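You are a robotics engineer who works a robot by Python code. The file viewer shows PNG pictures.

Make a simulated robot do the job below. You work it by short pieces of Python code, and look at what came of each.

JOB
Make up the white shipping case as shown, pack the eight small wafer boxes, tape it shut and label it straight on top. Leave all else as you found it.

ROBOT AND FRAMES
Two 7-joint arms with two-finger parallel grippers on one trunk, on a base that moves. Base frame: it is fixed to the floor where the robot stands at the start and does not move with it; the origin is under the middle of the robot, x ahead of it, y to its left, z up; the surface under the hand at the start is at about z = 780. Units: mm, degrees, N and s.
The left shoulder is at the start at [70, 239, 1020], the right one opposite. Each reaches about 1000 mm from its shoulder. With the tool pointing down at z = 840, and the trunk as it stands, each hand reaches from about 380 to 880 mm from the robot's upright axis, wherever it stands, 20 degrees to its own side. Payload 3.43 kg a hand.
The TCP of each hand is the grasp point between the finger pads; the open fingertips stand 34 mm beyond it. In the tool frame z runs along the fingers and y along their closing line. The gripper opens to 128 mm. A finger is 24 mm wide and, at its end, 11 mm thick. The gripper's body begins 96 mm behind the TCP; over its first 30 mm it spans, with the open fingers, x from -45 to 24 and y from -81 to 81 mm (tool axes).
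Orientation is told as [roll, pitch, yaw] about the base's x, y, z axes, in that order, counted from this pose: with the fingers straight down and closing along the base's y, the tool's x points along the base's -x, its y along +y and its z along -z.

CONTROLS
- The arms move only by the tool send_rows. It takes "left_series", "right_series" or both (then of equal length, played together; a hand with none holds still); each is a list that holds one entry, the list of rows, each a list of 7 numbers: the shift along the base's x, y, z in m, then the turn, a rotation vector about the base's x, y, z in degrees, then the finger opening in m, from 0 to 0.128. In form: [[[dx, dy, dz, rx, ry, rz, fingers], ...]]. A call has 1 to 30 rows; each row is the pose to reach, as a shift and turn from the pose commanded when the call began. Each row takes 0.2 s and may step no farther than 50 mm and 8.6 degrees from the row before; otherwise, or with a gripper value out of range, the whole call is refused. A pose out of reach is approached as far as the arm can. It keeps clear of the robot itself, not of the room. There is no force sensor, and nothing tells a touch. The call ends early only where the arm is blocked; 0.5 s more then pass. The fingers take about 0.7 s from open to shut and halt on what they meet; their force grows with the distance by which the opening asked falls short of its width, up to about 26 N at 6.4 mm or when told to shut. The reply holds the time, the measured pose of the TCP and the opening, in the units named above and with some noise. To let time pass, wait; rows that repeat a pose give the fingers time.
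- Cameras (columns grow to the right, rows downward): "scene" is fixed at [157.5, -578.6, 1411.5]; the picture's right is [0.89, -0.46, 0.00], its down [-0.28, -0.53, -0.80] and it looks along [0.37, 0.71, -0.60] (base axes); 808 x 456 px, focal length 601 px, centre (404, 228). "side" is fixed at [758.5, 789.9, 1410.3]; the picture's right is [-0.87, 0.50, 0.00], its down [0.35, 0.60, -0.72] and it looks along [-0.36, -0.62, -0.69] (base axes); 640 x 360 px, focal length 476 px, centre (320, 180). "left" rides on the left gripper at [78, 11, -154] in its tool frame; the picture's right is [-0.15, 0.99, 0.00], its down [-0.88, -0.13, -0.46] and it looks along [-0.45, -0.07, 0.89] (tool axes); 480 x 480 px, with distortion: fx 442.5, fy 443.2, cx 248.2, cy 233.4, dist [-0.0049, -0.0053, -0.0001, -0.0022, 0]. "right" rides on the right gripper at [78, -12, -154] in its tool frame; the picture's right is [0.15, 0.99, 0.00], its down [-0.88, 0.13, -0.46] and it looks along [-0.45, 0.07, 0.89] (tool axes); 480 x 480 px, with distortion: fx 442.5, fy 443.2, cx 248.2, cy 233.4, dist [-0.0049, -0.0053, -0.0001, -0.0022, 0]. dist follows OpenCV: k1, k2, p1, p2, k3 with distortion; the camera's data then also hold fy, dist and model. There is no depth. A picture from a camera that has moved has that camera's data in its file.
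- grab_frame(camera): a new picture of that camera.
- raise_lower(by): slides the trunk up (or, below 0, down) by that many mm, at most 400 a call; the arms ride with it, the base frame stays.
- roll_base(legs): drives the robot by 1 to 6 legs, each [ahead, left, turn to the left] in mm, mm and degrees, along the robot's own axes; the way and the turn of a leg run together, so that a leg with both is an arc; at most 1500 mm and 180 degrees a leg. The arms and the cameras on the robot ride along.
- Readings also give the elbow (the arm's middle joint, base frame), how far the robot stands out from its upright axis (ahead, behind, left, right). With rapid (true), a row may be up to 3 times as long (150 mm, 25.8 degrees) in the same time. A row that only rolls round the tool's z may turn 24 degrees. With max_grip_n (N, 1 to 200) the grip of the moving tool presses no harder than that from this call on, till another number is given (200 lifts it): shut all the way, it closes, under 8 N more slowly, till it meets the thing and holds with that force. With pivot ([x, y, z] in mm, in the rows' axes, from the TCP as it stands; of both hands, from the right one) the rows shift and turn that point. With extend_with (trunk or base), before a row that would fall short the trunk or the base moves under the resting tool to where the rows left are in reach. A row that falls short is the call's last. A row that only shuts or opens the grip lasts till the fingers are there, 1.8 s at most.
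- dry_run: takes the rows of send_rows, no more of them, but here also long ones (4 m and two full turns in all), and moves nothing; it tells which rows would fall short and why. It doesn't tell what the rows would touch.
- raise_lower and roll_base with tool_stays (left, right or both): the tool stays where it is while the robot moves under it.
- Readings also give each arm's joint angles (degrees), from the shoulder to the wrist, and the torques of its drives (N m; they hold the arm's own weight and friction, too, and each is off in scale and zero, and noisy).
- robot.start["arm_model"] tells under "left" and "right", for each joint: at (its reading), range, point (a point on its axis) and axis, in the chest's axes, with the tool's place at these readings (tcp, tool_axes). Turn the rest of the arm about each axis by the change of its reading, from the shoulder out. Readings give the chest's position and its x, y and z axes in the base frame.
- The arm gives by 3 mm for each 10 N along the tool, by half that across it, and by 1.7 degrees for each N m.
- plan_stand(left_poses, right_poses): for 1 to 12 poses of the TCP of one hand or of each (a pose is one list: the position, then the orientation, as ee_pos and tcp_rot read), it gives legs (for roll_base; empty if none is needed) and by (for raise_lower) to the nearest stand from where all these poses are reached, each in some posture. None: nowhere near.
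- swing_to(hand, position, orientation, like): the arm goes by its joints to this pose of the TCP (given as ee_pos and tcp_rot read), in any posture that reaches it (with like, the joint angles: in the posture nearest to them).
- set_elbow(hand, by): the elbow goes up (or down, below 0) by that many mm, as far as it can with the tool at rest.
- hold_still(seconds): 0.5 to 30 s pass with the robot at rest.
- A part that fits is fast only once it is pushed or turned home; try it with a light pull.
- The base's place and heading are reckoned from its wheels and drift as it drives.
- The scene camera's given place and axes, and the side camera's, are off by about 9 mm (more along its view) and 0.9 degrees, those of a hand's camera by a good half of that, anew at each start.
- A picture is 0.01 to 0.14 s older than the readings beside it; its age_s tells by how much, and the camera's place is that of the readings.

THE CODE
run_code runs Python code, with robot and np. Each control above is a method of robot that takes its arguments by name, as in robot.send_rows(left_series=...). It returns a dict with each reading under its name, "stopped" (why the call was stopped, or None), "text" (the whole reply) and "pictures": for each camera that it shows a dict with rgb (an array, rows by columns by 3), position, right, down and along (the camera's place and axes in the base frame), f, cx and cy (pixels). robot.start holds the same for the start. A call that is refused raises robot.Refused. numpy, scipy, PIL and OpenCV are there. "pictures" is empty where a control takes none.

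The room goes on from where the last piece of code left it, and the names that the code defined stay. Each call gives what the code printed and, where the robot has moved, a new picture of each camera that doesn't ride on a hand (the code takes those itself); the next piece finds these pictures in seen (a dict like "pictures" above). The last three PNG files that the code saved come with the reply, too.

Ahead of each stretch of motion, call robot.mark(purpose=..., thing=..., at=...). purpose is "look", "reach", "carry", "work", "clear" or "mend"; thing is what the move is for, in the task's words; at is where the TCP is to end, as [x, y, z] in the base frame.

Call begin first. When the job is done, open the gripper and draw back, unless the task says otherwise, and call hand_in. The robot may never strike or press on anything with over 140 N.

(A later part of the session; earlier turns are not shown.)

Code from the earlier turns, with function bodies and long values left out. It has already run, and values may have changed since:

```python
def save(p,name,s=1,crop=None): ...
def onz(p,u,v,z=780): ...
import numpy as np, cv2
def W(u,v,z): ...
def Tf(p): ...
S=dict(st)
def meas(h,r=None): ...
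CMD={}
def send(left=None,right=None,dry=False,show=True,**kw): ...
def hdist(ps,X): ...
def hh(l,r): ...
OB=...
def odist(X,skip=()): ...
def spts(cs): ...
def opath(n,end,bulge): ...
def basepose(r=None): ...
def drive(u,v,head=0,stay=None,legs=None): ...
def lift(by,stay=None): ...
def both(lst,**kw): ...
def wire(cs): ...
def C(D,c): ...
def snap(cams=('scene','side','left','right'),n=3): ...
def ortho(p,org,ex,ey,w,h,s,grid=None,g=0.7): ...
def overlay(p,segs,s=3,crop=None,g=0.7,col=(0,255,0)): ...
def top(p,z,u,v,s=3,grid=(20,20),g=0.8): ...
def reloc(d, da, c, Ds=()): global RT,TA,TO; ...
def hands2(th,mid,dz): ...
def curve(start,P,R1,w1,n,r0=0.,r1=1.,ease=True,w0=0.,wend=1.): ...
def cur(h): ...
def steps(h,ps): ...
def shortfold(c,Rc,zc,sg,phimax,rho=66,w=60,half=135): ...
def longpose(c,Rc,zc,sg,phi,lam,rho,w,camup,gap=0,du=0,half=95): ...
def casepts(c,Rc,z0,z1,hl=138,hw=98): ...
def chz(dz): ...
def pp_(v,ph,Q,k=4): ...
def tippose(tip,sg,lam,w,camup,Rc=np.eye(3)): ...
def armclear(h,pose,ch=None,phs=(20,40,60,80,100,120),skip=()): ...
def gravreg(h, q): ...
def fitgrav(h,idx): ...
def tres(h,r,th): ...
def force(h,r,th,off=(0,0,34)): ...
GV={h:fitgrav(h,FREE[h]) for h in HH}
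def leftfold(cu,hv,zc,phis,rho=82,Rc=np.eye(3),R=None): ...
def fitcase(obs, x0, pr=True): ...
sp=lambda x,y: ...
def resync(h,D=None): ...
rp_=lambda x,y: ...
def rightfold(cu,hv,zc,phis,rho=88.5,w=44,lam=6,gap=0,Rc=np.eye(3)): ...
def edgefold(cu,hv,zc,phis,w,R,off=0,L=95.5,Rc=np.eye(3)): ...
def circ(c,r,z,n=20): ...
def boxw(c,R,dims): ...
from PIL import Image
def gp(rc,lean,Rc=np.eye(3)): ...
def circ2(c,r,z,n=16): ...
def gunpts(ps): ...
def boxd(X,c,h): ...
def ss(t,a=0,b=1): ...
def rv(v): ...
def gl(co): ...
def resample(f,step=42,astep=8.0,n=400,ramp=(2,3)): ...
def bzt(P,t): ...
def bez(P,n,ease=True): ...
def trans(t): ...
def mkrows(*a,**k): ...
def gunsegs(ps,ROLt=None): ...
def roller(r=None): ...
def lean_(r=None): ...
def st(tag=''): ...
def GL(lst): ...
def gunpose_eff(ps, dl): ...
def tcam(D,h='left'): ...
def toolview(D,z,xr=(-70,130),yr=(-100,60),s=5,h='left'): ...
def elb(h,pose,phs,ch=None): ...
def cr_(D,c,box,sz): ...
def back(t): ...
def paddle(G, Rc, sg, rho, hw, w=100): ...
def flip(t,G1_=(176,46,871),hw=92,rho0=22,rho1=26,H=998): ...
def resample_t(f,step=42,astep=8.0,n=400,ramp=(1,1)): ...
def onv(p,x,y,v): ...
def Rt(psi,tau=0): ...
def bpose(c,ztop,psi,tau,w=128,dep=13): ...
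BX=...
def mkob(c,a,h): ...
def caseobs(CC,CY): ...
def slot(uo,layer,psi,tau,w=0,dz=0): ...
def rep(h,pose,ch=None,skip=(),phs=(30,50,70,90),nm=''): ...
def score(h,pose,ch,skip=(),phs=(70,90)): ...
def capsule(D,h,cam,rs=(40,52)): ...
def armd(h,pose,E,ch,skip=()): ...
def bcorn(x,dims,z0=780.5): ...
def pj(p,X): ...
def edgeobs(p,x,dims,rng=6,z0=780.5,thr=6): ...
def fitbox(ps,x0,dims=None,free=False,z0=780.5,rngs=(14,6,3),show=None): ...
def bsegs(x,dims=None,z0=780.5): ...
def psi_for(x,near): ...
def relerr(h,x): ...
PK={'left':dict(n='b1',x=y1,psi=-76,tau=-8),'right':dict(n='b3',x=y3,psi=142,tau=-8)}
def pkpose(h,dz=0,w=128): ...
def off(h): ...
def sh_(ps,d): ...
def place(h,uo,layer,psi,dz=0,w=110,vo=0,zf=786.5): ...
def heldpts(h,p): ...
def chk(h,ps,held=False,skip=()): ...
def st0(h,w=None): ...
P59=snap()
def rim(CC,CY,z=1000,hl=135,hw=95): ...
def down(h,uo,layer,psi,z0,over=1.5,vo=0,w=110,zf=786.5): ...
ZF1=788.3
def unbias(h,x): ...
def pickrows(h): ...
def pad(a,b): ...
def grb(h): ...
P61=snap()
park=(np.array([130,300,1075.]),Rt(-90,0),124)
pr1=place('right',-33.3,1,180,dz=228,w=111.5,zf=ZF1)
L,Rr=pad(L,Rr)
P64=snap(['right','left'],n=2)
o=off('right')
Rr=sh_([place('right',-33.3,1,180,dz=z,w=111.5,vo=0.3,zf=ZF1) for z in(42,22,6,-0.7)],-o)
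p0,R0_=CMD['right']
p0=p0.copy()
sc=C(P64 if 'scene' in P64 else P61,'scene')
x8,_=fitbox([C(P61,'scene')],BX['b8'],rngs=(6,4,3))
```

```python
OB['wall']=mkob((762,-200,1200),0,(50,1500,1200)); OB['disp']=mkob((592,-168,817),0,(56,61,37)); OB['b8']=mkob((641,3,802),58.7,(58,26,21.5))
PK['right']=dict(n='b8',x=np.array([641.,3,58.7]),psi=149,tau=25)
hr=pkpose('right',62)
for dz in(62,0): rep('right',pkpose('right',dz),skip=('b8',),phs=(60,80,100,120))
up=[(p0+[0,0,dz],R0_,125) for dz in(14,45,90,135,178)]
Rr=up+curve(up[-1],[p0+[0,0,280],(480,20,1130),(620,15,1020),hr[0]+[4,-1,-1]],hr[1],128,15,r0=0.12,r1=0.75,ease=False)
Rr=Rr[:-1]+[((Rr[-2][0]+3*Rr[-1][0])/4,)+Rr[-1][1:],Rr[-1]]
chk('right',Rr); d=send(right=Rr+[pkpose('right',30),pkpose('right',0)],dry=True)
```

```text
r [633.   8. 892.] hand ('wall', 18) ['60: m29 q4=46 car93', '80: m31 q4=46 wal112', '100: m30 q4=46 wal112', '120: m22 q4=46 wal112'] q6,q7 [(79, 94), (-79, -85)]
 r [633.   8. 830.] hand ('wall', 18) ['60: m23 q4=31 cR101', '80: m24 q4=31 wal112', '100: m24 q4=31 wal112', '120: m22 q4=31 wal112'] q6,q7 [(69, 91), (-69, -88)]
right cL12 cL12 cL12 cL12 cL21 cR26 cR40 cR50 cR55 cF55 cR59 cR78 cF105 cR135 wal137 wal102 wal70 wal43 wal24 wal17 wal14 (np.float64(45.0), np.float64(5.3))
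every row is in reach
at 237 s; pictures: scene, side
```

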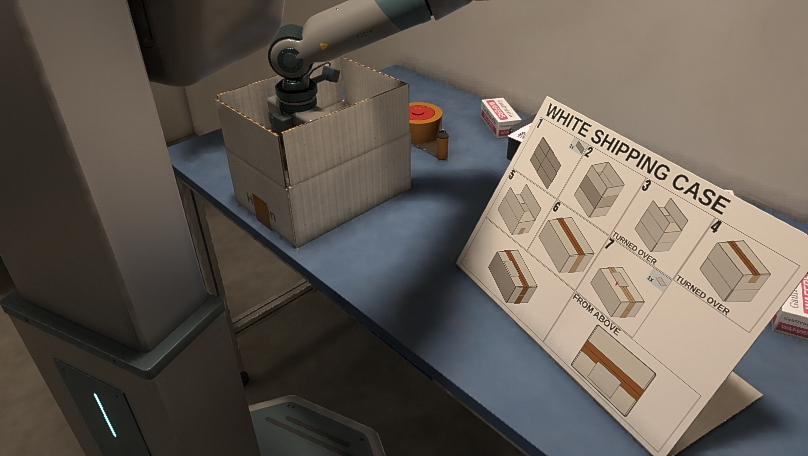

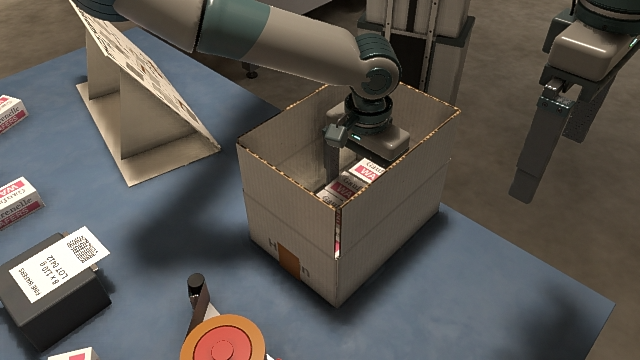

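```python
hr=pkpose('right',70)
Rr=up+curve(up[-1],[p0+[0,0,280],(480,20,1130),(605,15,1020),hr[0]+[-10,5,-1]],hr[1],128,15,r0=0.12,r1=0.75,ease=False)
Rr=Rr[:-1]+[((Rr[-2][0]+3*Rr[-1][0])/4,)+Rr[-1][1:],Rr[-1]]
robot.mark(purpose='reach',thing='wafer box 5',at=W(*pkpose('right')[0]).tolist())
send(right=Rr)
P65=snap()
PK['right']['x'],_=fitbox([C(P65,'right')],PK['right']['x']); print(relerr('right',PK['right']['x']),off('right'),Tf(np.array(S['right_elbow'])))
Image.fromarray(np.hstack([np.array(overlay(C(P65,'right'),bsegs(PK['right']['x']),2)),np.array(top(C(P65,'right'),780.5,(520,760),(-160,100),4,grid=(20,20)))])).save('a.png')
```

```text
!! off right [-5.2  1.2  1.1] 0.4
t 241.7 stopped: None | base [177.3, 91.7, 37.2] chest z 1382.7
  left T [ 125.8  299.9 1076.2] z [-0.01, -0.0, -1.0] x [-0.0, 1.0, -0.0] w 125.4 q [ 78  62 -90 137  79 -87 -34]
  right T [618.2  13.8 899.6] z [0.36, -0.22, -0.91] x [0.78, -0.47, 0.42] w 128.2 q [  78    8 -115   54 -111   67  110]
  fit [644.9   2.5  58.8]  n 48 med 0.41 inl 1.00
(array([-11.5,  -4.4,  92.9]), -0.3) [-5.2  1.2  1.1] [ 386.2 -197.5 1276.1]
at 242 s; pictures: scene, side, a.png
```

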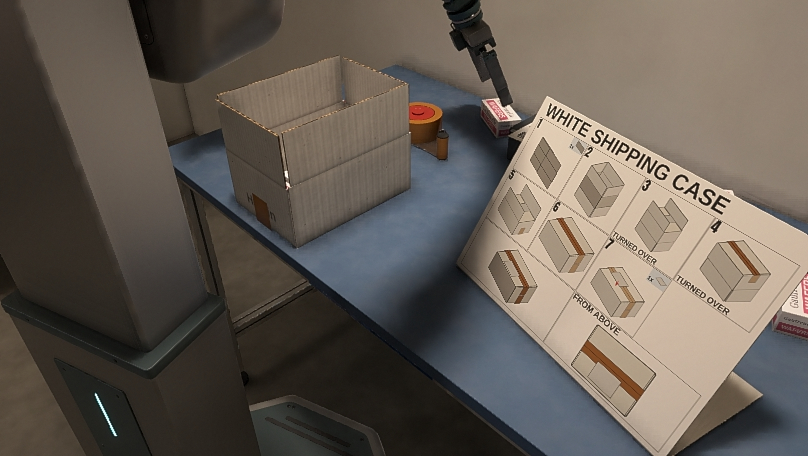

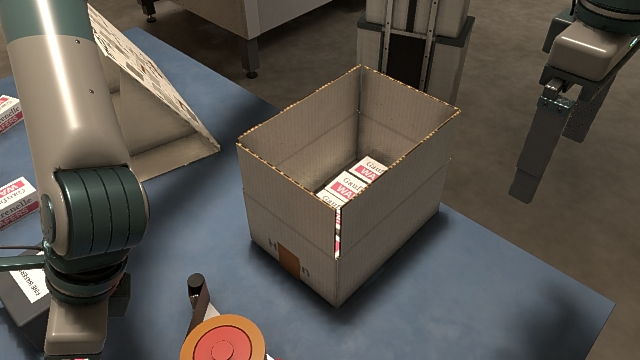

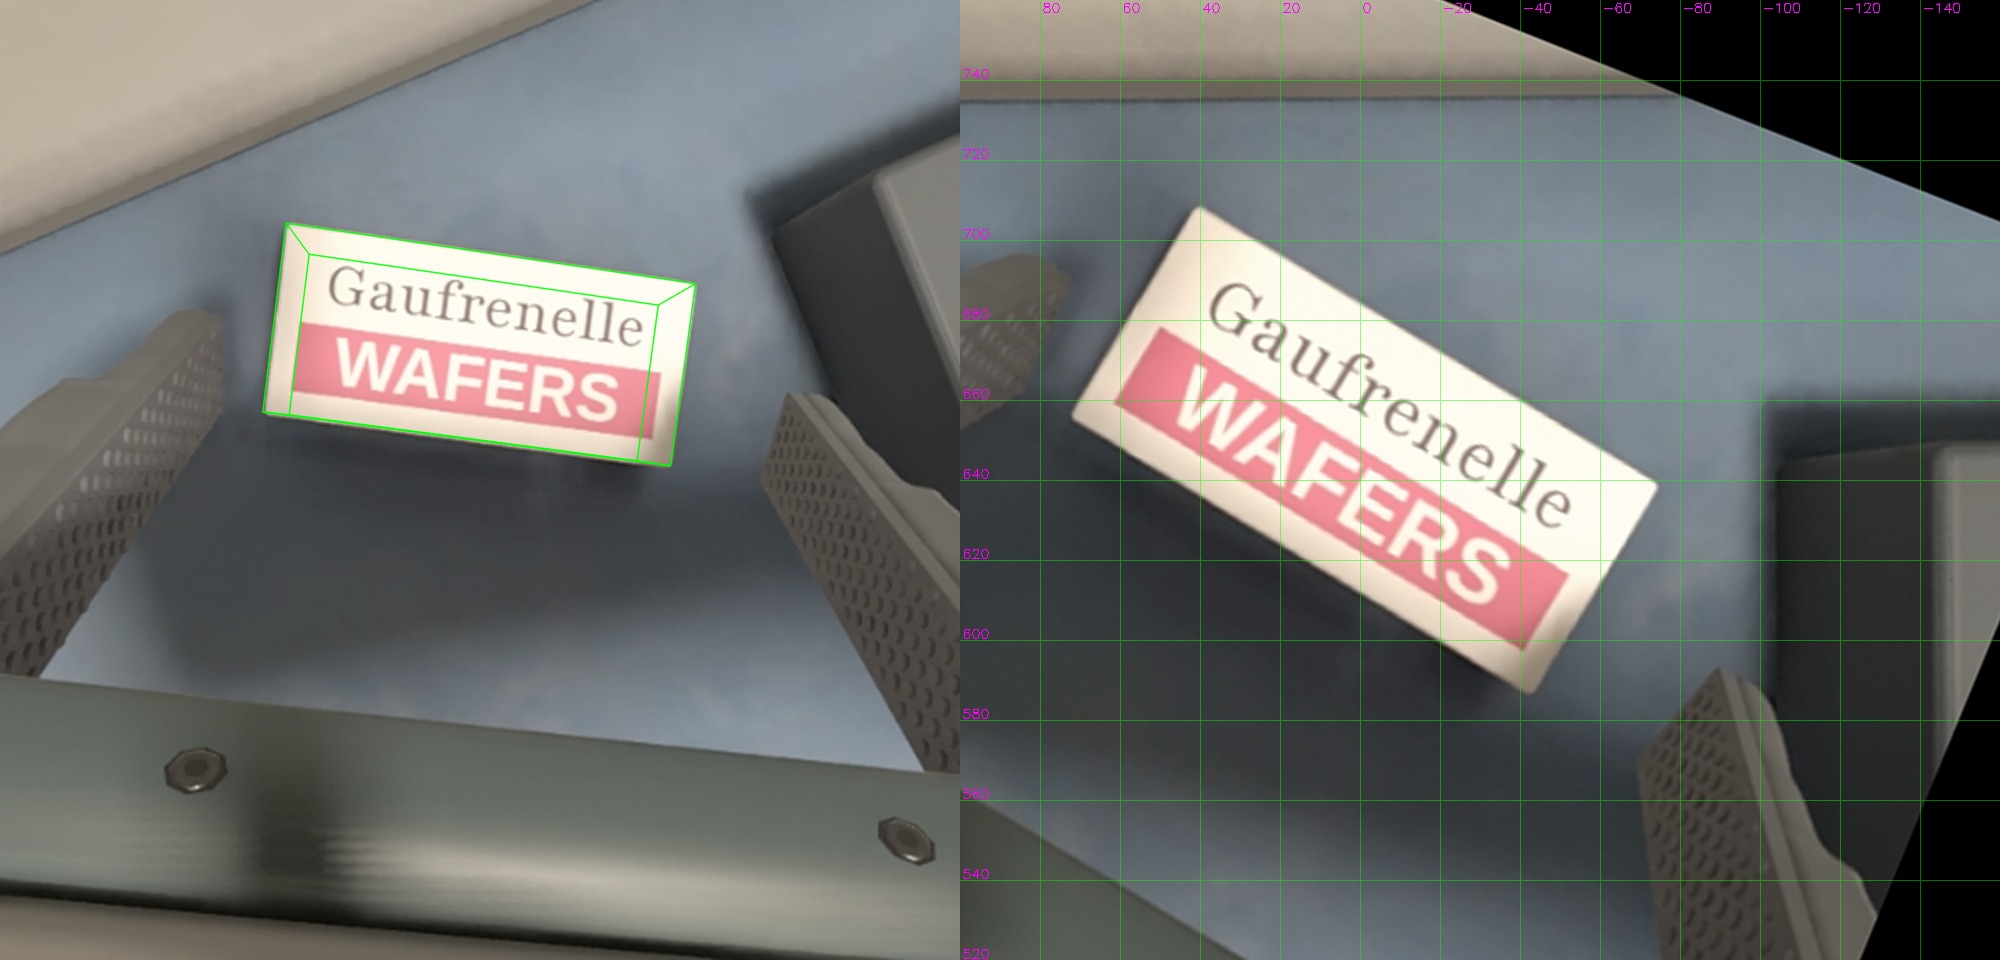

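```python
OB['wall']=mkob((785,-200,1200),0,(50,1500,1200))
PK['right']['x']=unbias('right',PK['right']['x'])
def godown(h,zs):
    o=off(h); o[2]*=0.5
    send(**{h:sh_([pkpose(h,dz) for dz in zs],-o)},show=False); e=relerr(h,PK[h]['x']); f=force(h,S,GV[h]); print(e,f,S['stopped']); return e,f
e,f=godown('right',(54,40,26,10,0))
if abs(e[0][1])<4.5 and e[0][2]<26 and f[2]>-5:
    send(right=[st0('right',111.5)],show=False); print(S['right_gripper_width'],grb('right')); OB.pop('b8')
ZF2=ZF1+43
pr1=place('right',87,1,180,dz=190,w=111.5,zf=ZF2)
Rr=curve(st0('right'),[(630,5,1010),(520,45,1110),pr1[0]+[5,0,0]],pr1[1],111.5,14,r0=0.15,r1=0.9)
o=np.array([-5,0.5,0.])
Rd=sh_([place('right',87,1,180,dz=z,w=111.5,vo=0,zf=ZF2) for z in(165,125,82,42,20,14)],-o)
Rr=Rr[:-2]+[Rr[-1]]+Rd
chk('right',Rr,True); d=send(right=Rr,dry=True); rep('right',Rd[-1],phs=(60,80,100,120))
```

```text
!! off right [-4.9  1.9  1.5] 0.2
(array([-0.2,  0.8, 21.9]), -0.2) [ 0.4  0.6 -2.2] None
!! off right [-5.1  2.   1.5] 0.2
116.2 [-3.6  0.  29.7]
right wal35 wal39 dis48 wal64 wal89 wal124 cF157 cF131 cF91 cF55 cF32 cF29 cF29 cF17 cF17 cF17 cR13 cR13 cR13 (np.float64(49.1), np.float64(3.7))
every row is in reach
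 r [257.  48. 895.] hand ('cR', 10) ['60: m5 q4=113 car9', '80: m14 q4=113 car64', '100: m26 q4=113 cR90', '120: m13 q4=113 cR92'] q6,q7 [(105, 119), (-105, -60)]
at 245 s; pictures: scene, side
```

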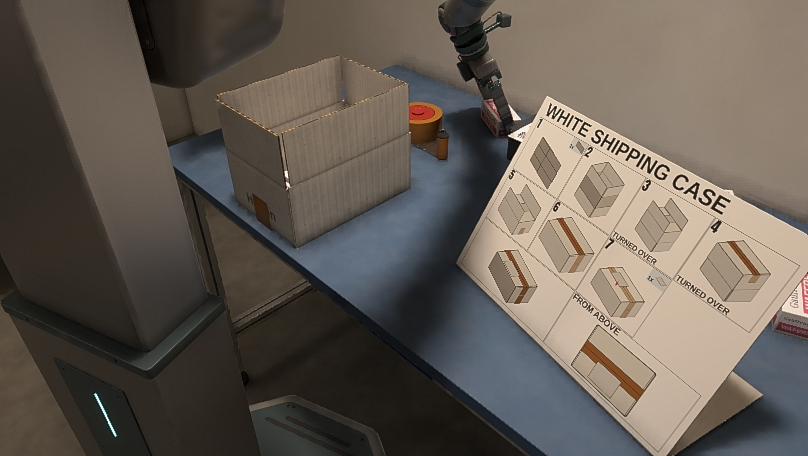

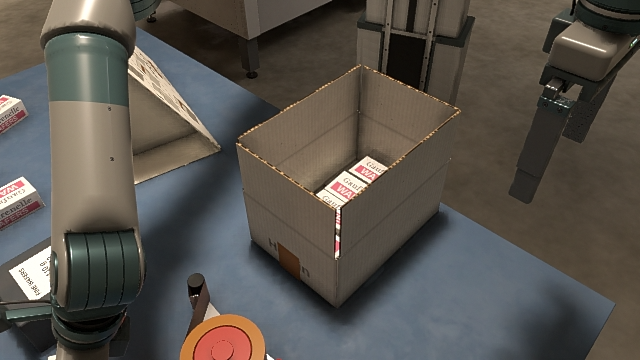

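```python
Rr=curve(st0('right'),[(630,5,1010),(520,45,1110),pr1[0]+[5,0,0]],pr1[1],111.5,14,r0=0.15,r1=0.9)
o=np.array([-5.3,1.0,1.2])
Rd=sh_([place('right',87,1,180,dz=z,w=111.5,vo=0,zf=ZF2) for z in(170,130,88,46,18,5,-0.8)],-o)
robot.mark(purpose='carry',thing='wafer box 5 into the case',at=W(*Rd[-1][0]).tolist())
send(right=Rr+Rd); print(meas('right')[0]-place('right',87,1,180,zf=ZF2)[0],force('right',S,GV['right']),Tf(np.array(S['right_elbow'])))
P66=snap(['right'],n=1); save(P66['right'],'a.png',1.5)
```

```text
!! off right [-5.   1.3  2.5] 0.6
t 250.7 stopped: None | base [177.3, 91.7, 37.2] chest z 1379.1
  left T [ 125.9  299.9 1076.1] z [-0.01, -0.0, -1.0] x [-0.0, 1.0, -0.0] w 125.4 q [ 79  62 -90 137  80 -88 -34]
  right T [252.3  48.3 881.8] z [0.42, 0.01, -0.91] x [0.91, 0.01, 0.42] w 116.2 q [  76    2 -125  113 -135   85  146]
[0.3 0.3 0.5] [-0.9  0.3  3.4] [ 366.6 -163.2 1256.6]
at 251 s; pictures: scene, side, a.png
```

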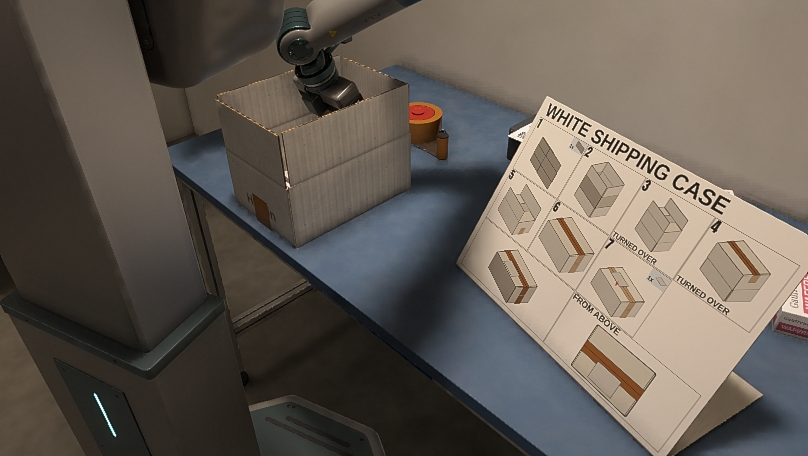

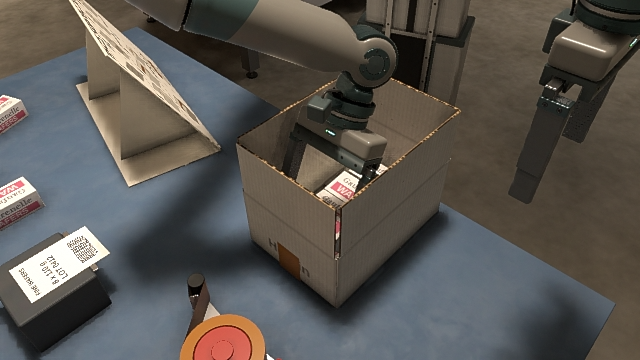

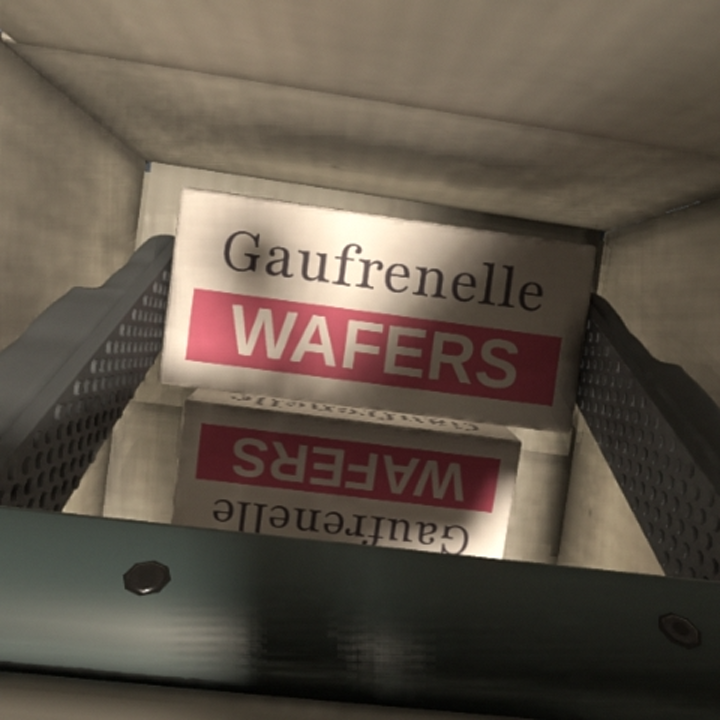

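```python
p0,R0_=CMD['right']; p0=p0+[0,0,-1.5]
robot.mark(purpose='clear',thing='wafer box 5',at=W(*(p0+[0,0,150])).tolist())
send(right=[(p0,R0_,111.5),(p0,R0_,125)],show=False); print(force('right',S,GV['right']))
PK['right']=dict(n='b5',x=np.array([577.,-411,-1.]),psi=270,tau=0)
hr=pkpose('right',85)
up=[(p0+[0,0,dz],R0_,125) for dz in(14,45,88,130)]
Rr=up+curve(up[-1],[p0+[0,0,250],(520,-60,1130),(580,-390,1120),hr[0]+[5,0,-1]],hr[1],128,17,r0=0.12,r1=0.92,ease=False)
Rr=Rr[:-1]+[((Rr[-2][0]+3*Rr[-1][0])/4,)+Rr[-1][1:],Rr[-1]]
chk('right',Rr); d=send(right=Rr+[pkpose('right',40),pkpose('right',0)],dry=True)
for dz in(85,0): rep('right',pkpose('right',dz),skip=('b5',),phs=(60,80,100,120))
```

```text
!! off right [-5.6  1.8  1.3] 0.5
[-0.8  0.2  1.5]
right cR11 cR11 cR11 cR18 cR18 cR37 cF55 cF73 cF89 cF103 cR116 cR134 cR162 wal152 wal128 wal109 wal93 wal82 wal74 wal70 b569 b559 (np.float64(43.0), np.float64(8.4))
every row is in reach
 r [ 577. -411.  916.] hand ('b7', 69) ['60: m21 q4=77 car44', '80: m33 q4=77 car104', '100: m47 q4=77 wal106', '120: m23 q4=77 wal106'] q6,q7 [(87, -57), (-87, 122)]
 r [ 577. -411.  832.] hand ('b7', 35) ['60: m30 q4=67 car16', '80: m41 q4=67 car63', '100: m52 q4=67 wal106', '120: m32 q4=67 wal106'] q6,q7 [(79, -62), (-79, 117)]
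at 252 s; pictures: scene, side
```

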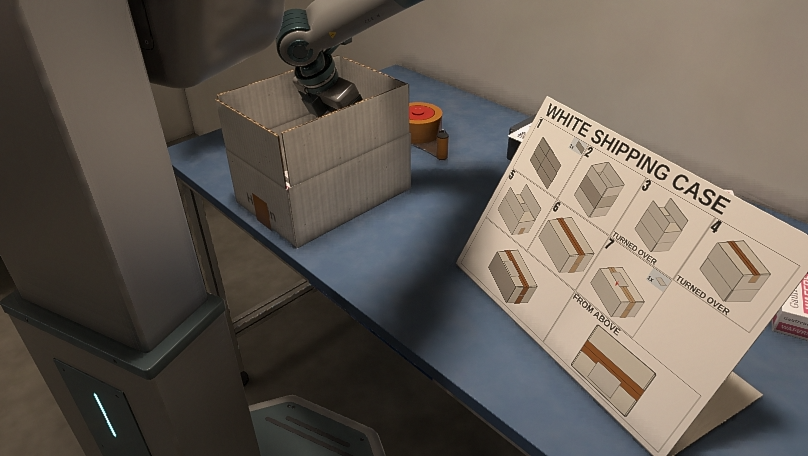

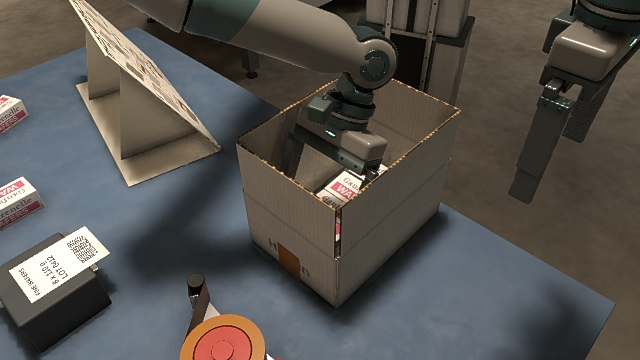

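```python
robot.mark(purpose='reach',thing='wafer box 6',at=W(*pkpose('right')[0]).tolist())
send(right=Rr)
P67=snap()
PK['right']['x'],_=fitbox([C(P67,'right')],PK['right']['x']); print(relerr('right',PK['right']['x']),off('right'),Tf(np.array(S['right_elbow'])))
Image.fromarray(np.hstack([np.array(overlay(C(P67,'right'),bsegs(PK['right']['x']),2)),np.array(top(C(P67,'right'),823.5,(420,740),(-720,-340),3,grid=(20,20)))])).save('a.png')
```

```text
!! off right [-5.3  2.   1.3] 0.5
t 257.1 stopped: None | base [177.3, 91.7, 37.2] chest z 1378.4
  left T [ 127.5  298.5 1076.8] z [-0.01, -0.0, -1.0] x [-0.0, 1.0, -0.0] w 125.4 q [ 80  62 -90 137  80 -87 -34]
  right T [ 576.7 -409.   916.8] z [-0.0, -0.0, -1.0] x [0.01, 1.0, -0.0] w 125.4 q [  86   59 -121   78  -85   55  -50]
  fit [ 577.  -414.9    1.9]  n 37 med 0.12 inl 0.92
(array([ -5.7,   0.3, 106.3]), 2.5) [-5.3  2.   1.3] [ 333.1 -561.1 1344.8]
at 257 s; pictures: scene, side
```

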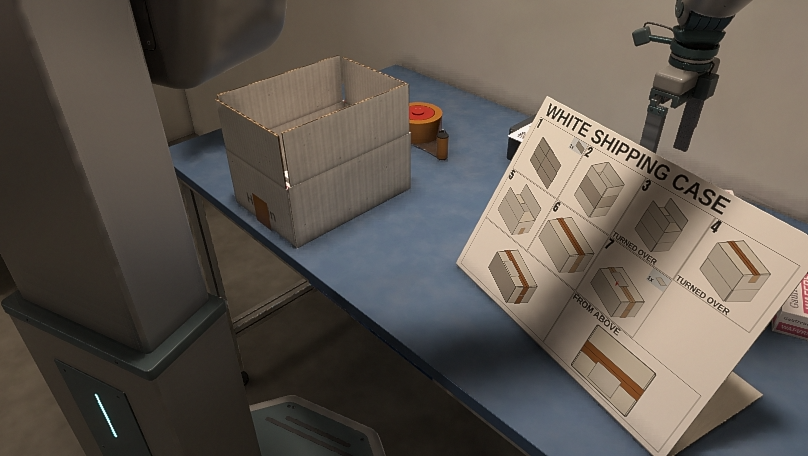

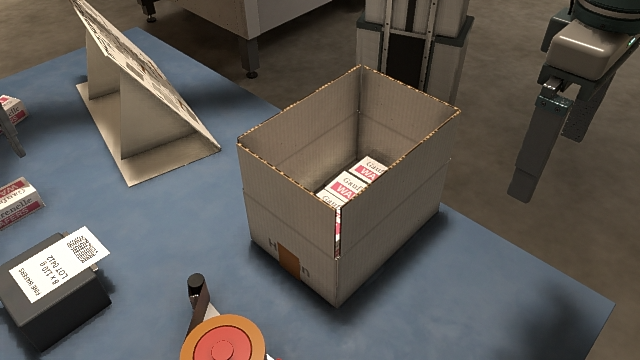

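```python
Image.fromarray(np.array(overlay(C(P67,'right'),bsegs(PK['right']['x']),2))).save('b.png')
Image.fromarray(np.array(top(C(P67,'right'),823.5,(420,740),(-720,-340),2.5,grid=(20,20)))).save('c.png')
```

```text
at 257 s; pictures: b.png, c.png
```

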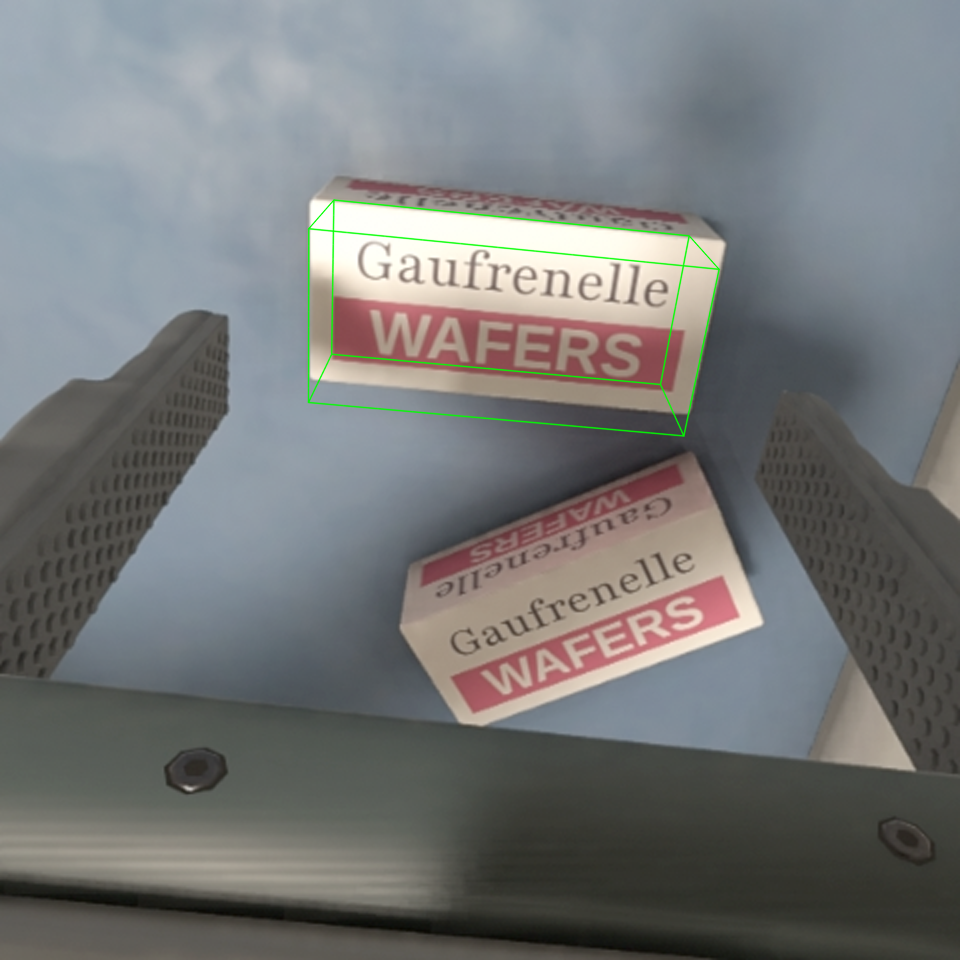

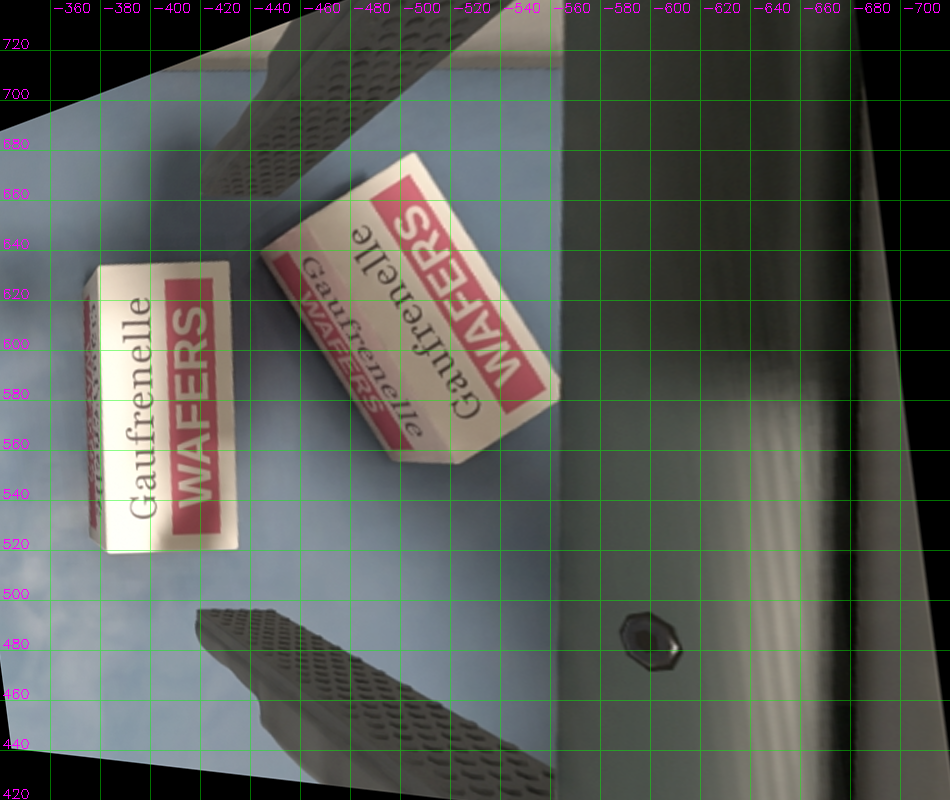

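```python
pr_=C(P67,'right')
x5,_=fitbox([pr_],(577.3,-407,1.5),rngs=(6,3)); x7,_=fitbox([pr_],(617,-514,32),rngs=(6,3))
Image.fromarray(np.array(overlay(pr_,bsegs(x5)+bsegs(x7),2))).save('b.png')
OB['b7']=mkob((x7[0],x7[1],802),x7[2],(58,26,21.5))
PK['right']['x']=unbias('right',x5); print(relerr('right',PK['right']['x']))
o=off('right'); o[2]*=0.5
send(right=sh_([pkpose('right',dz) for dz in(66,46,37,35)],-o),show=False); print(relerr('right',PK['right']['x']))
e,f=godown('right',(28,14,3,0))
if abs(e[0][1])<4.5 and e[0][2]<26 and f[2]>-5:
    send(right=[st0('right',111.5)],show=False); print(S['right_gripper_width'],grb('right')); OB.pop('b5')
pr1=place('right',28,1,180,dz=190,w=111.5,zf=ZF2)
Rr=curve(st0('right'),[(585,-405,1090),(480,-60,1110),(330,45,1085),pr1[0]+[5,0,0]],pr1[1],111.5,20,r0=0.12,r1=0.88)
o=np.array([-5.3,1.2,1.0])
Rd=sh_([place('right',28,1,180,dz=z,w=111.5,vo=0,zf=ZF2) for z in(170,130,88,60,52)],-o)
chk('right',Rr+Rd,True); d=send(right=Rr+Rd,dry=True)
```

```text
fit [ 576.7 -407.3    1.8]  n 45 med 0.13 inl 0.96
  fit [ 616.9 -514.8   32.2]  n 60 med 0.17 inl 1.00
(array([  2. ,   1.3, 106.3]), 2.3)
!! off right [-3.6  1.9  0.6] 0.4
(array([-0.1, -1.5, 56. ]), -0.3)
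!! off right [-4.1  2.   0.4] 0.4
(array([-0.2,  0.5, 21.1]), -0.3) [0.4 0.6 0.4] None
!! off right [-4.4  2.   0.2] 0.4
116.4 [-0.2  0.  29.4]
right b731 b735 b750 wal77 wal81 wal90 wal103 wal120 car133 wal149 cR113 cR78 cF58 cF42 cF37 cR33 cF32 cR41 cR43 cR43 cR32 cR27 cR18 cR18 cR18 (np.float64(48.8), np.float64(7.5))
every row is in reach
at 260 s; pictures: scene, side, b.png
```

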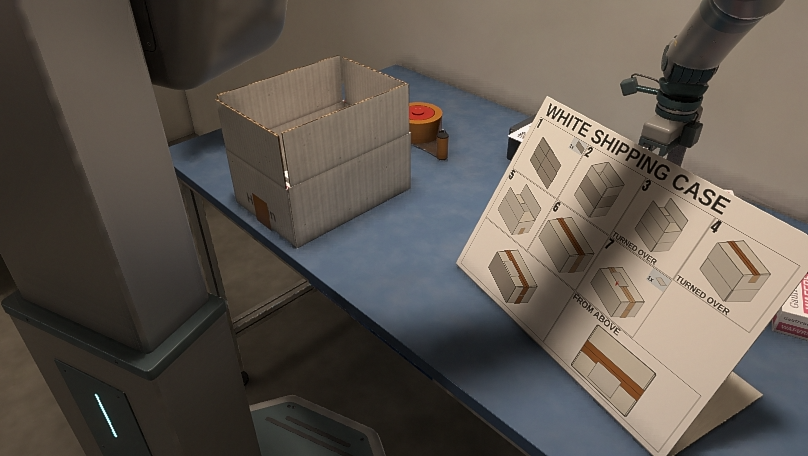

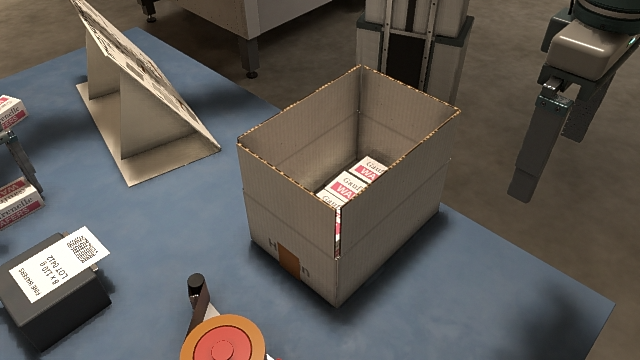

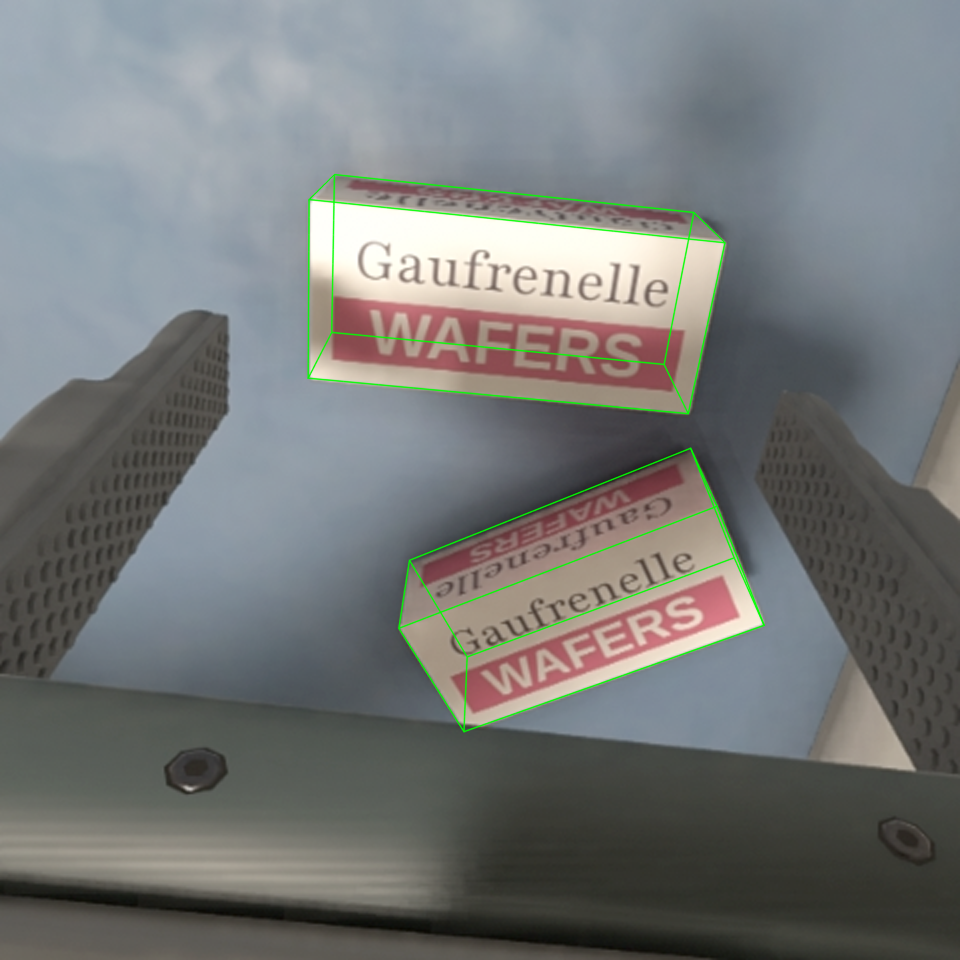

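```python
def dropin(uo,zs=(170,130,88,50,20,5,-1.5),o=np.array([-5.3,1.2,1.2])): return sh_([place('right',uo,1,180,dz=z,w=111.5,vo=0,zf=ZF2) for z in zs],-o)
Rd=dropin(27.5)
robot.mark(purpose='carry',thing='wafer box 6 into the case',at=W(*Rd[-1][0]).tolist())
send(right=Rr+Rd); print(meas('right')[0]-place('right',27.5,1,180,zf=ZF2)[0],force('right',S,GV['right']),Tf(np.array(S['right_elbow'])))
P68=snap(['right'],n=1); save(P68['right'],'a.png',1.5)
```

```text
t 266.8 stopped: None | base [177.3, 91.7, 37.2] chest z 1379.8
  left T [ 126.9  300.5 1076.3] z [-0.01, -0.0, -1.0] x [-0.01, 1.0, -0.0] w 125.4 q [ 79  62 -90 137  80 -87 -34]
  right T [204.6  47.4 881.5] z [-0.0, 0.0, -1.0] x [1.0, 0.01, 0.0] w 116.4 q [  82    4 -127  111 -114   59  135]
[ 2.6 -0.3 -0.7] [ 0.2 -0.7  1.9] [ 386.  -172.4 1298.4]
at 267 s; pictures: scene, side, a.png
```

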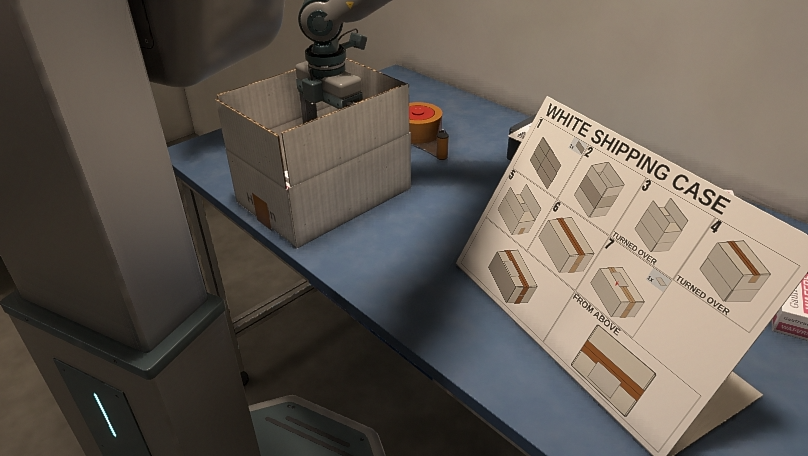

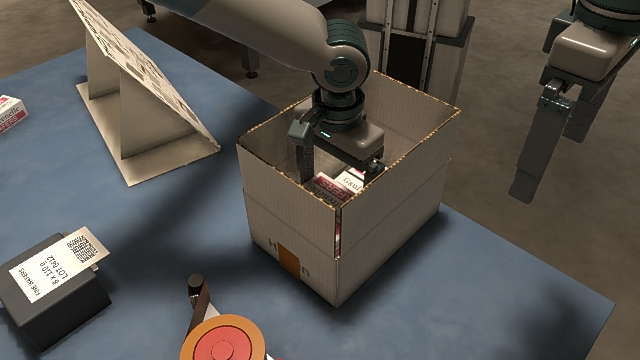

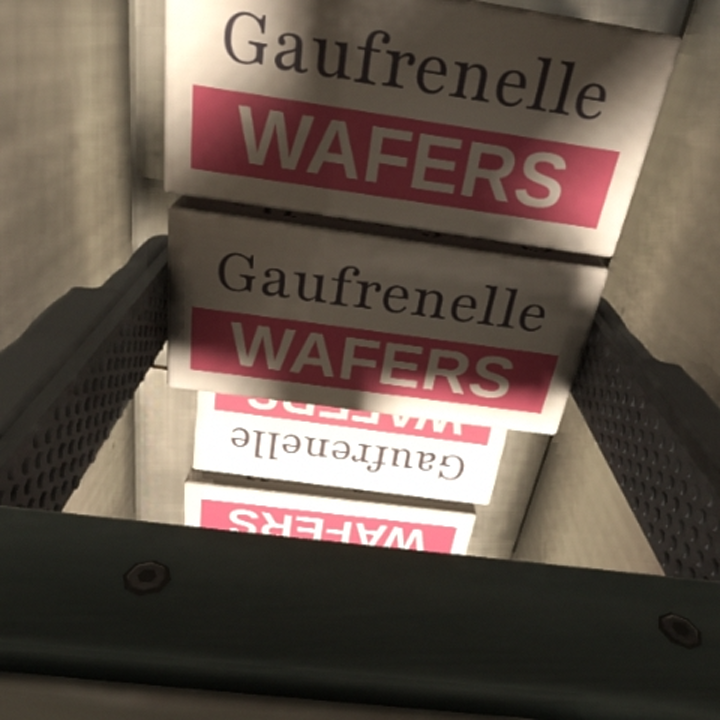

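```python
def leave(nm,lower=1.0):
    global p0,R0_
    p0,R0_=CMD['right']; p0=p0+[0,0,-lower]
    robot.mark(purpose='clear',thing=nm,at=W(*(p0+[0,0,150])).tolist())
    send(right=[(p0,R0_,125)],show=False)
    return [(p0+[0,0,dz],R0_,125) for dz in(14,45,88,130)]
def soft(Rr): return Rr[:-1]+[((Rr[-2][0]+3*Rr[-1][0])/4,)+Rr[-1][1:],Rr[-1]]
up=leave('wafer box 6')
PK['right']=dict(n='b7',x=x7.copy(),psi=122,tau=8)
hr=pkpose('right',42)
Rr=soft(up+curve(up[-1],[p0+[0,0,260],(540,-60,1130),(615,-500,1140),hr[0]+[4.5,-2,-1]],hr[1],125,20,r0=0.12,r1=0.9,ease=False))
chk('right',Rr); d=send(right=Rr+[pkpose('right',0)],dry=True)
for dz in(42,0): rep('right',pkpose('right',dz),skip=('b7',),phs=(60,80,100,120))
```

```text
right cR11 cR11 cR11 cR20 cR21 cR41 cR58 cR67 cR80 cR103 cR130 car113 car105 car107 wal115 wal98 wal84 wal72 wal62 wal54 wal48 wal43 wal39 b724 b713 (np.float64(43.6), np.float64(4.7))
every row is in reach
 r [ 615. -512.  873.] hand ('wall', 41) ['60: m31 q4=61 car43', '80: m40 q4=61 wal85', '100: m51 q4=61 wal85', '120: m32 q4=61 wal85'] q6,q7 [(79, 76), (-79, -103)]
 r [ 615. -512.  831.] hand ('wall', 41) ['60: m36 q4=55 car31', '80: m44 q4=55 car70', '100: m53 q4=55 wal85', '120: m37 q4=55 wal85'] q6,q7 [(74, 74), (-74, -105)]
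at 268 s; pictures: scene, side
```

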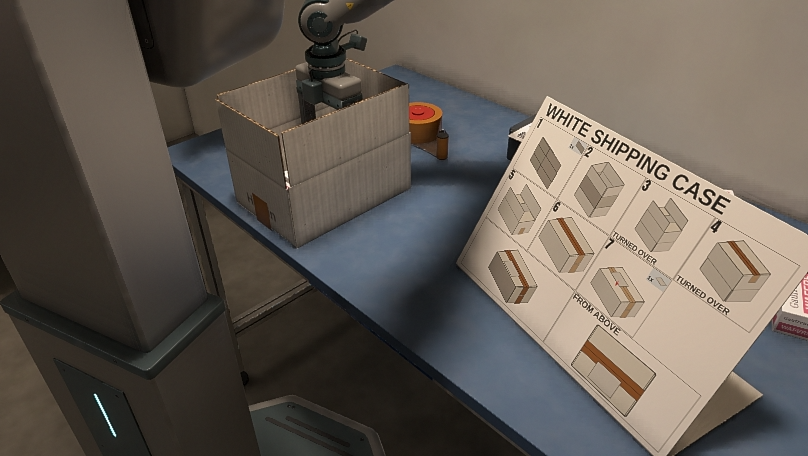

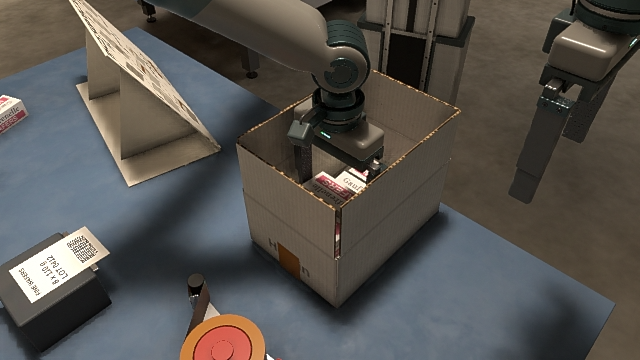

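```python
robot.mark(purpose='reach',thing='wafer box 7',at=W(*pkpose('right')[0]).tolist())
send(right=Rr[:4]+[p[:2]+(125,) for p in Rr[4:]])
P69=snap()
x_,_=fitbox([C(P69,'right')],PK['right']['x'],rngs=(8,4)); PK['right']['x']=unbias('right',x_); print(relerr('right',PK['right']['x']),off('right'),Tf(np.array(S['right_elbow'])))
Image.fromarray(np.array(overlay(C(P69,'right'),bsegs(x_),1.5))).save('a.png')
x6,_=fitbox([C(P69,'side'),C(P69,'scene')],BX['b6'],rngs=(8,6,4,3))
Image.fromarray(np.hstack([np.array(overlay(C(P69,'side'),bsegs(x6),8,(0,70,70,160))),np.array(overlay(C(P69,'scene'),bsegs(x6),8,(738,260,808,350)))])).save('b.png')
```

```text
!! off right [-5.   1.6 -0.1] 0.5
t 273.8 stopped: None | base [177.3, 91.7, 37.2] chest z 1376.8
  left T [ 127.5  297.6 1076.7] z [-0.01, -0.0, -1.0] x [-0.0, 1.0, 0.0] w 125.4 q [ 79  62 -90 137  80 -88 -34]
  right T [ 614.8 -512.8  872.2] z [0.08, -0.11, -0.99] x [0.53, -0.83, 0.14] w 125.3 q [  79   58 -121   63  -85   50   85]
  fit [ 619.  -517.5   32.6]  n 55 med 0.35 inl 0.95
(array([-2.3,  0.5, 62. ]), -0.1) [-5.   1.6 -0.1] [ 327.9 -558.6 1314.1]
  fit [ 485.6 -691.1   26.4]  n 28 med 0.73 inl 0.79
at 274 s; pictures: scene, side, a.png, b.png
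```

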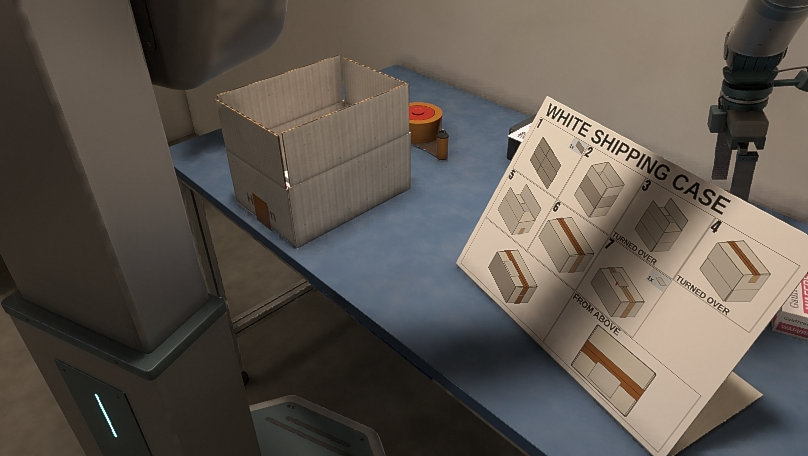

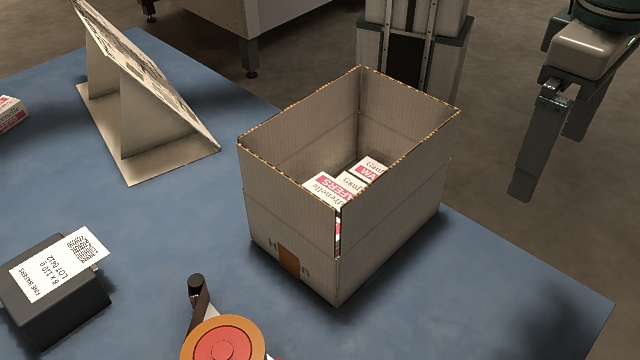

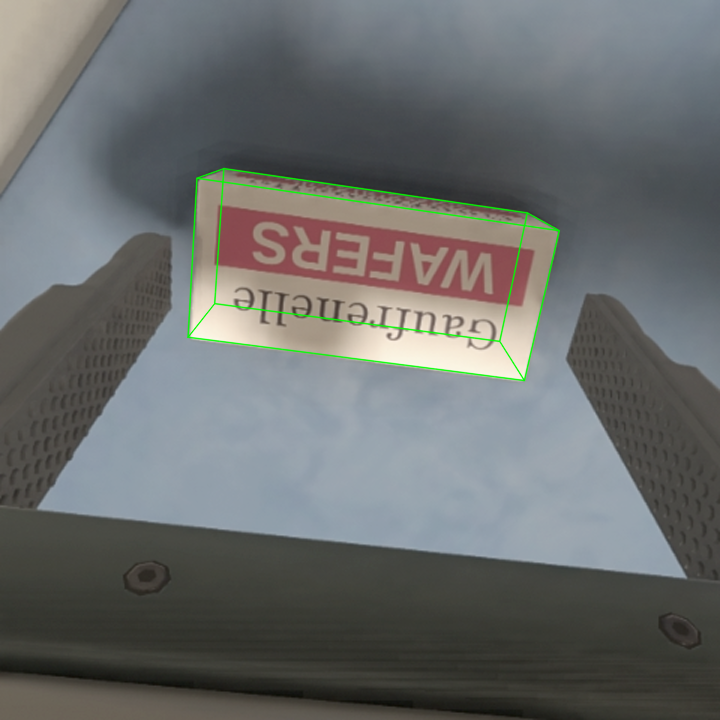

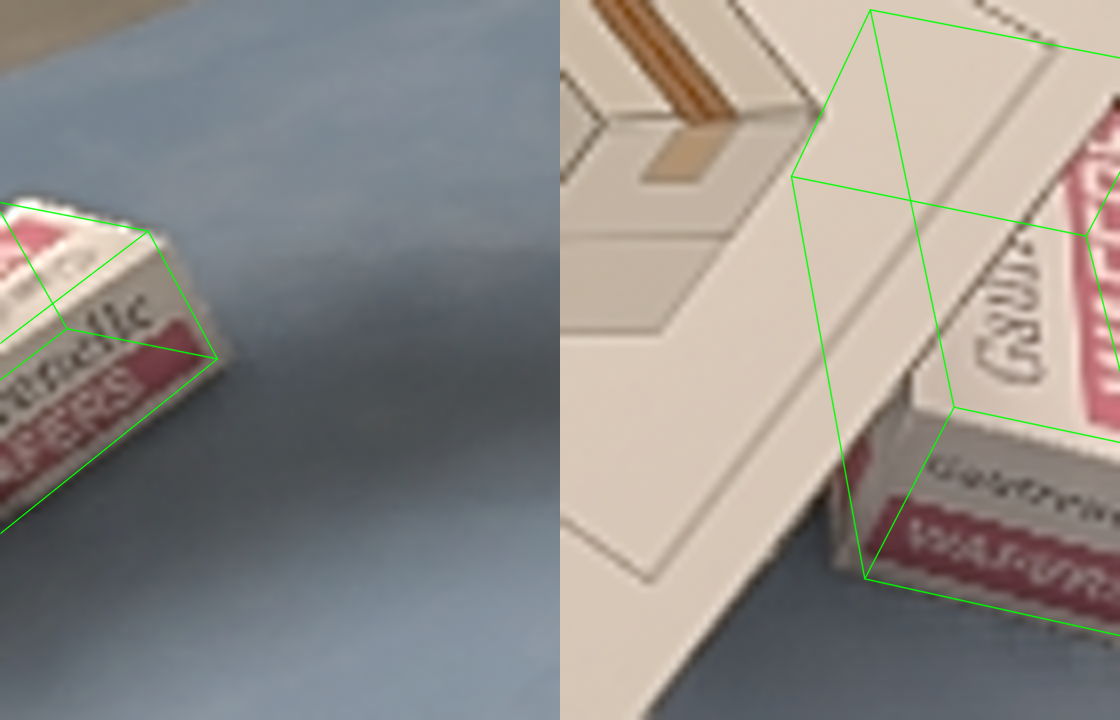

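```python
e,f=godown('right',(30,15,3,0))
if abs(e[0][1])<4.5 and e[0][2]<26 and f[2]>-5:
    send(right=[st0('right',111.5)],show=False); print(S['right_gripper_width'],grb('right')); OB.pop('b7')
pr1=place('right',-32,1,180,dz=190,w=111.5,zf=ZF2)
Rr=curve(st0('right'),[(615,-510,1110),(490,-70,1110),(320,45,1085),pr1[0]+[4,0,0]],pr1[1],111.5,23,r0=0.15,r1=0.88)
Rd=dropin(-32.5,o=np.array([-4.2,1.0,1.2]))
chk('right',Rr+Rd,True); d=send(right=Rr+Rd,dry=True); print(len(Rr+Rd))
```

```text
!! off right [-5.9  1.4  0.9] 0.2
(array([ 0.2, -0.8, 21.9]), 0.0) [1.  0.8 1. ] None
!! off right [-5.9  1.3  0.8] 0.3
116.2 [-1.   0.  30.2]
right wal36 wal38 wal41 wal47 wal52 wal60 wal71 wal84 wal100 wal118 car107 car104 car116 cR104 cR66 cR41 cR37 cR33 cR34 cR39 cR42 cR43 cL43 cR32 cR27 cR18 cR18 cR13 cR13 cR13 (np.float64(51.3), np.float64(4.3))
every row is in reach
30
at 276 s; pictures: scene, side
```

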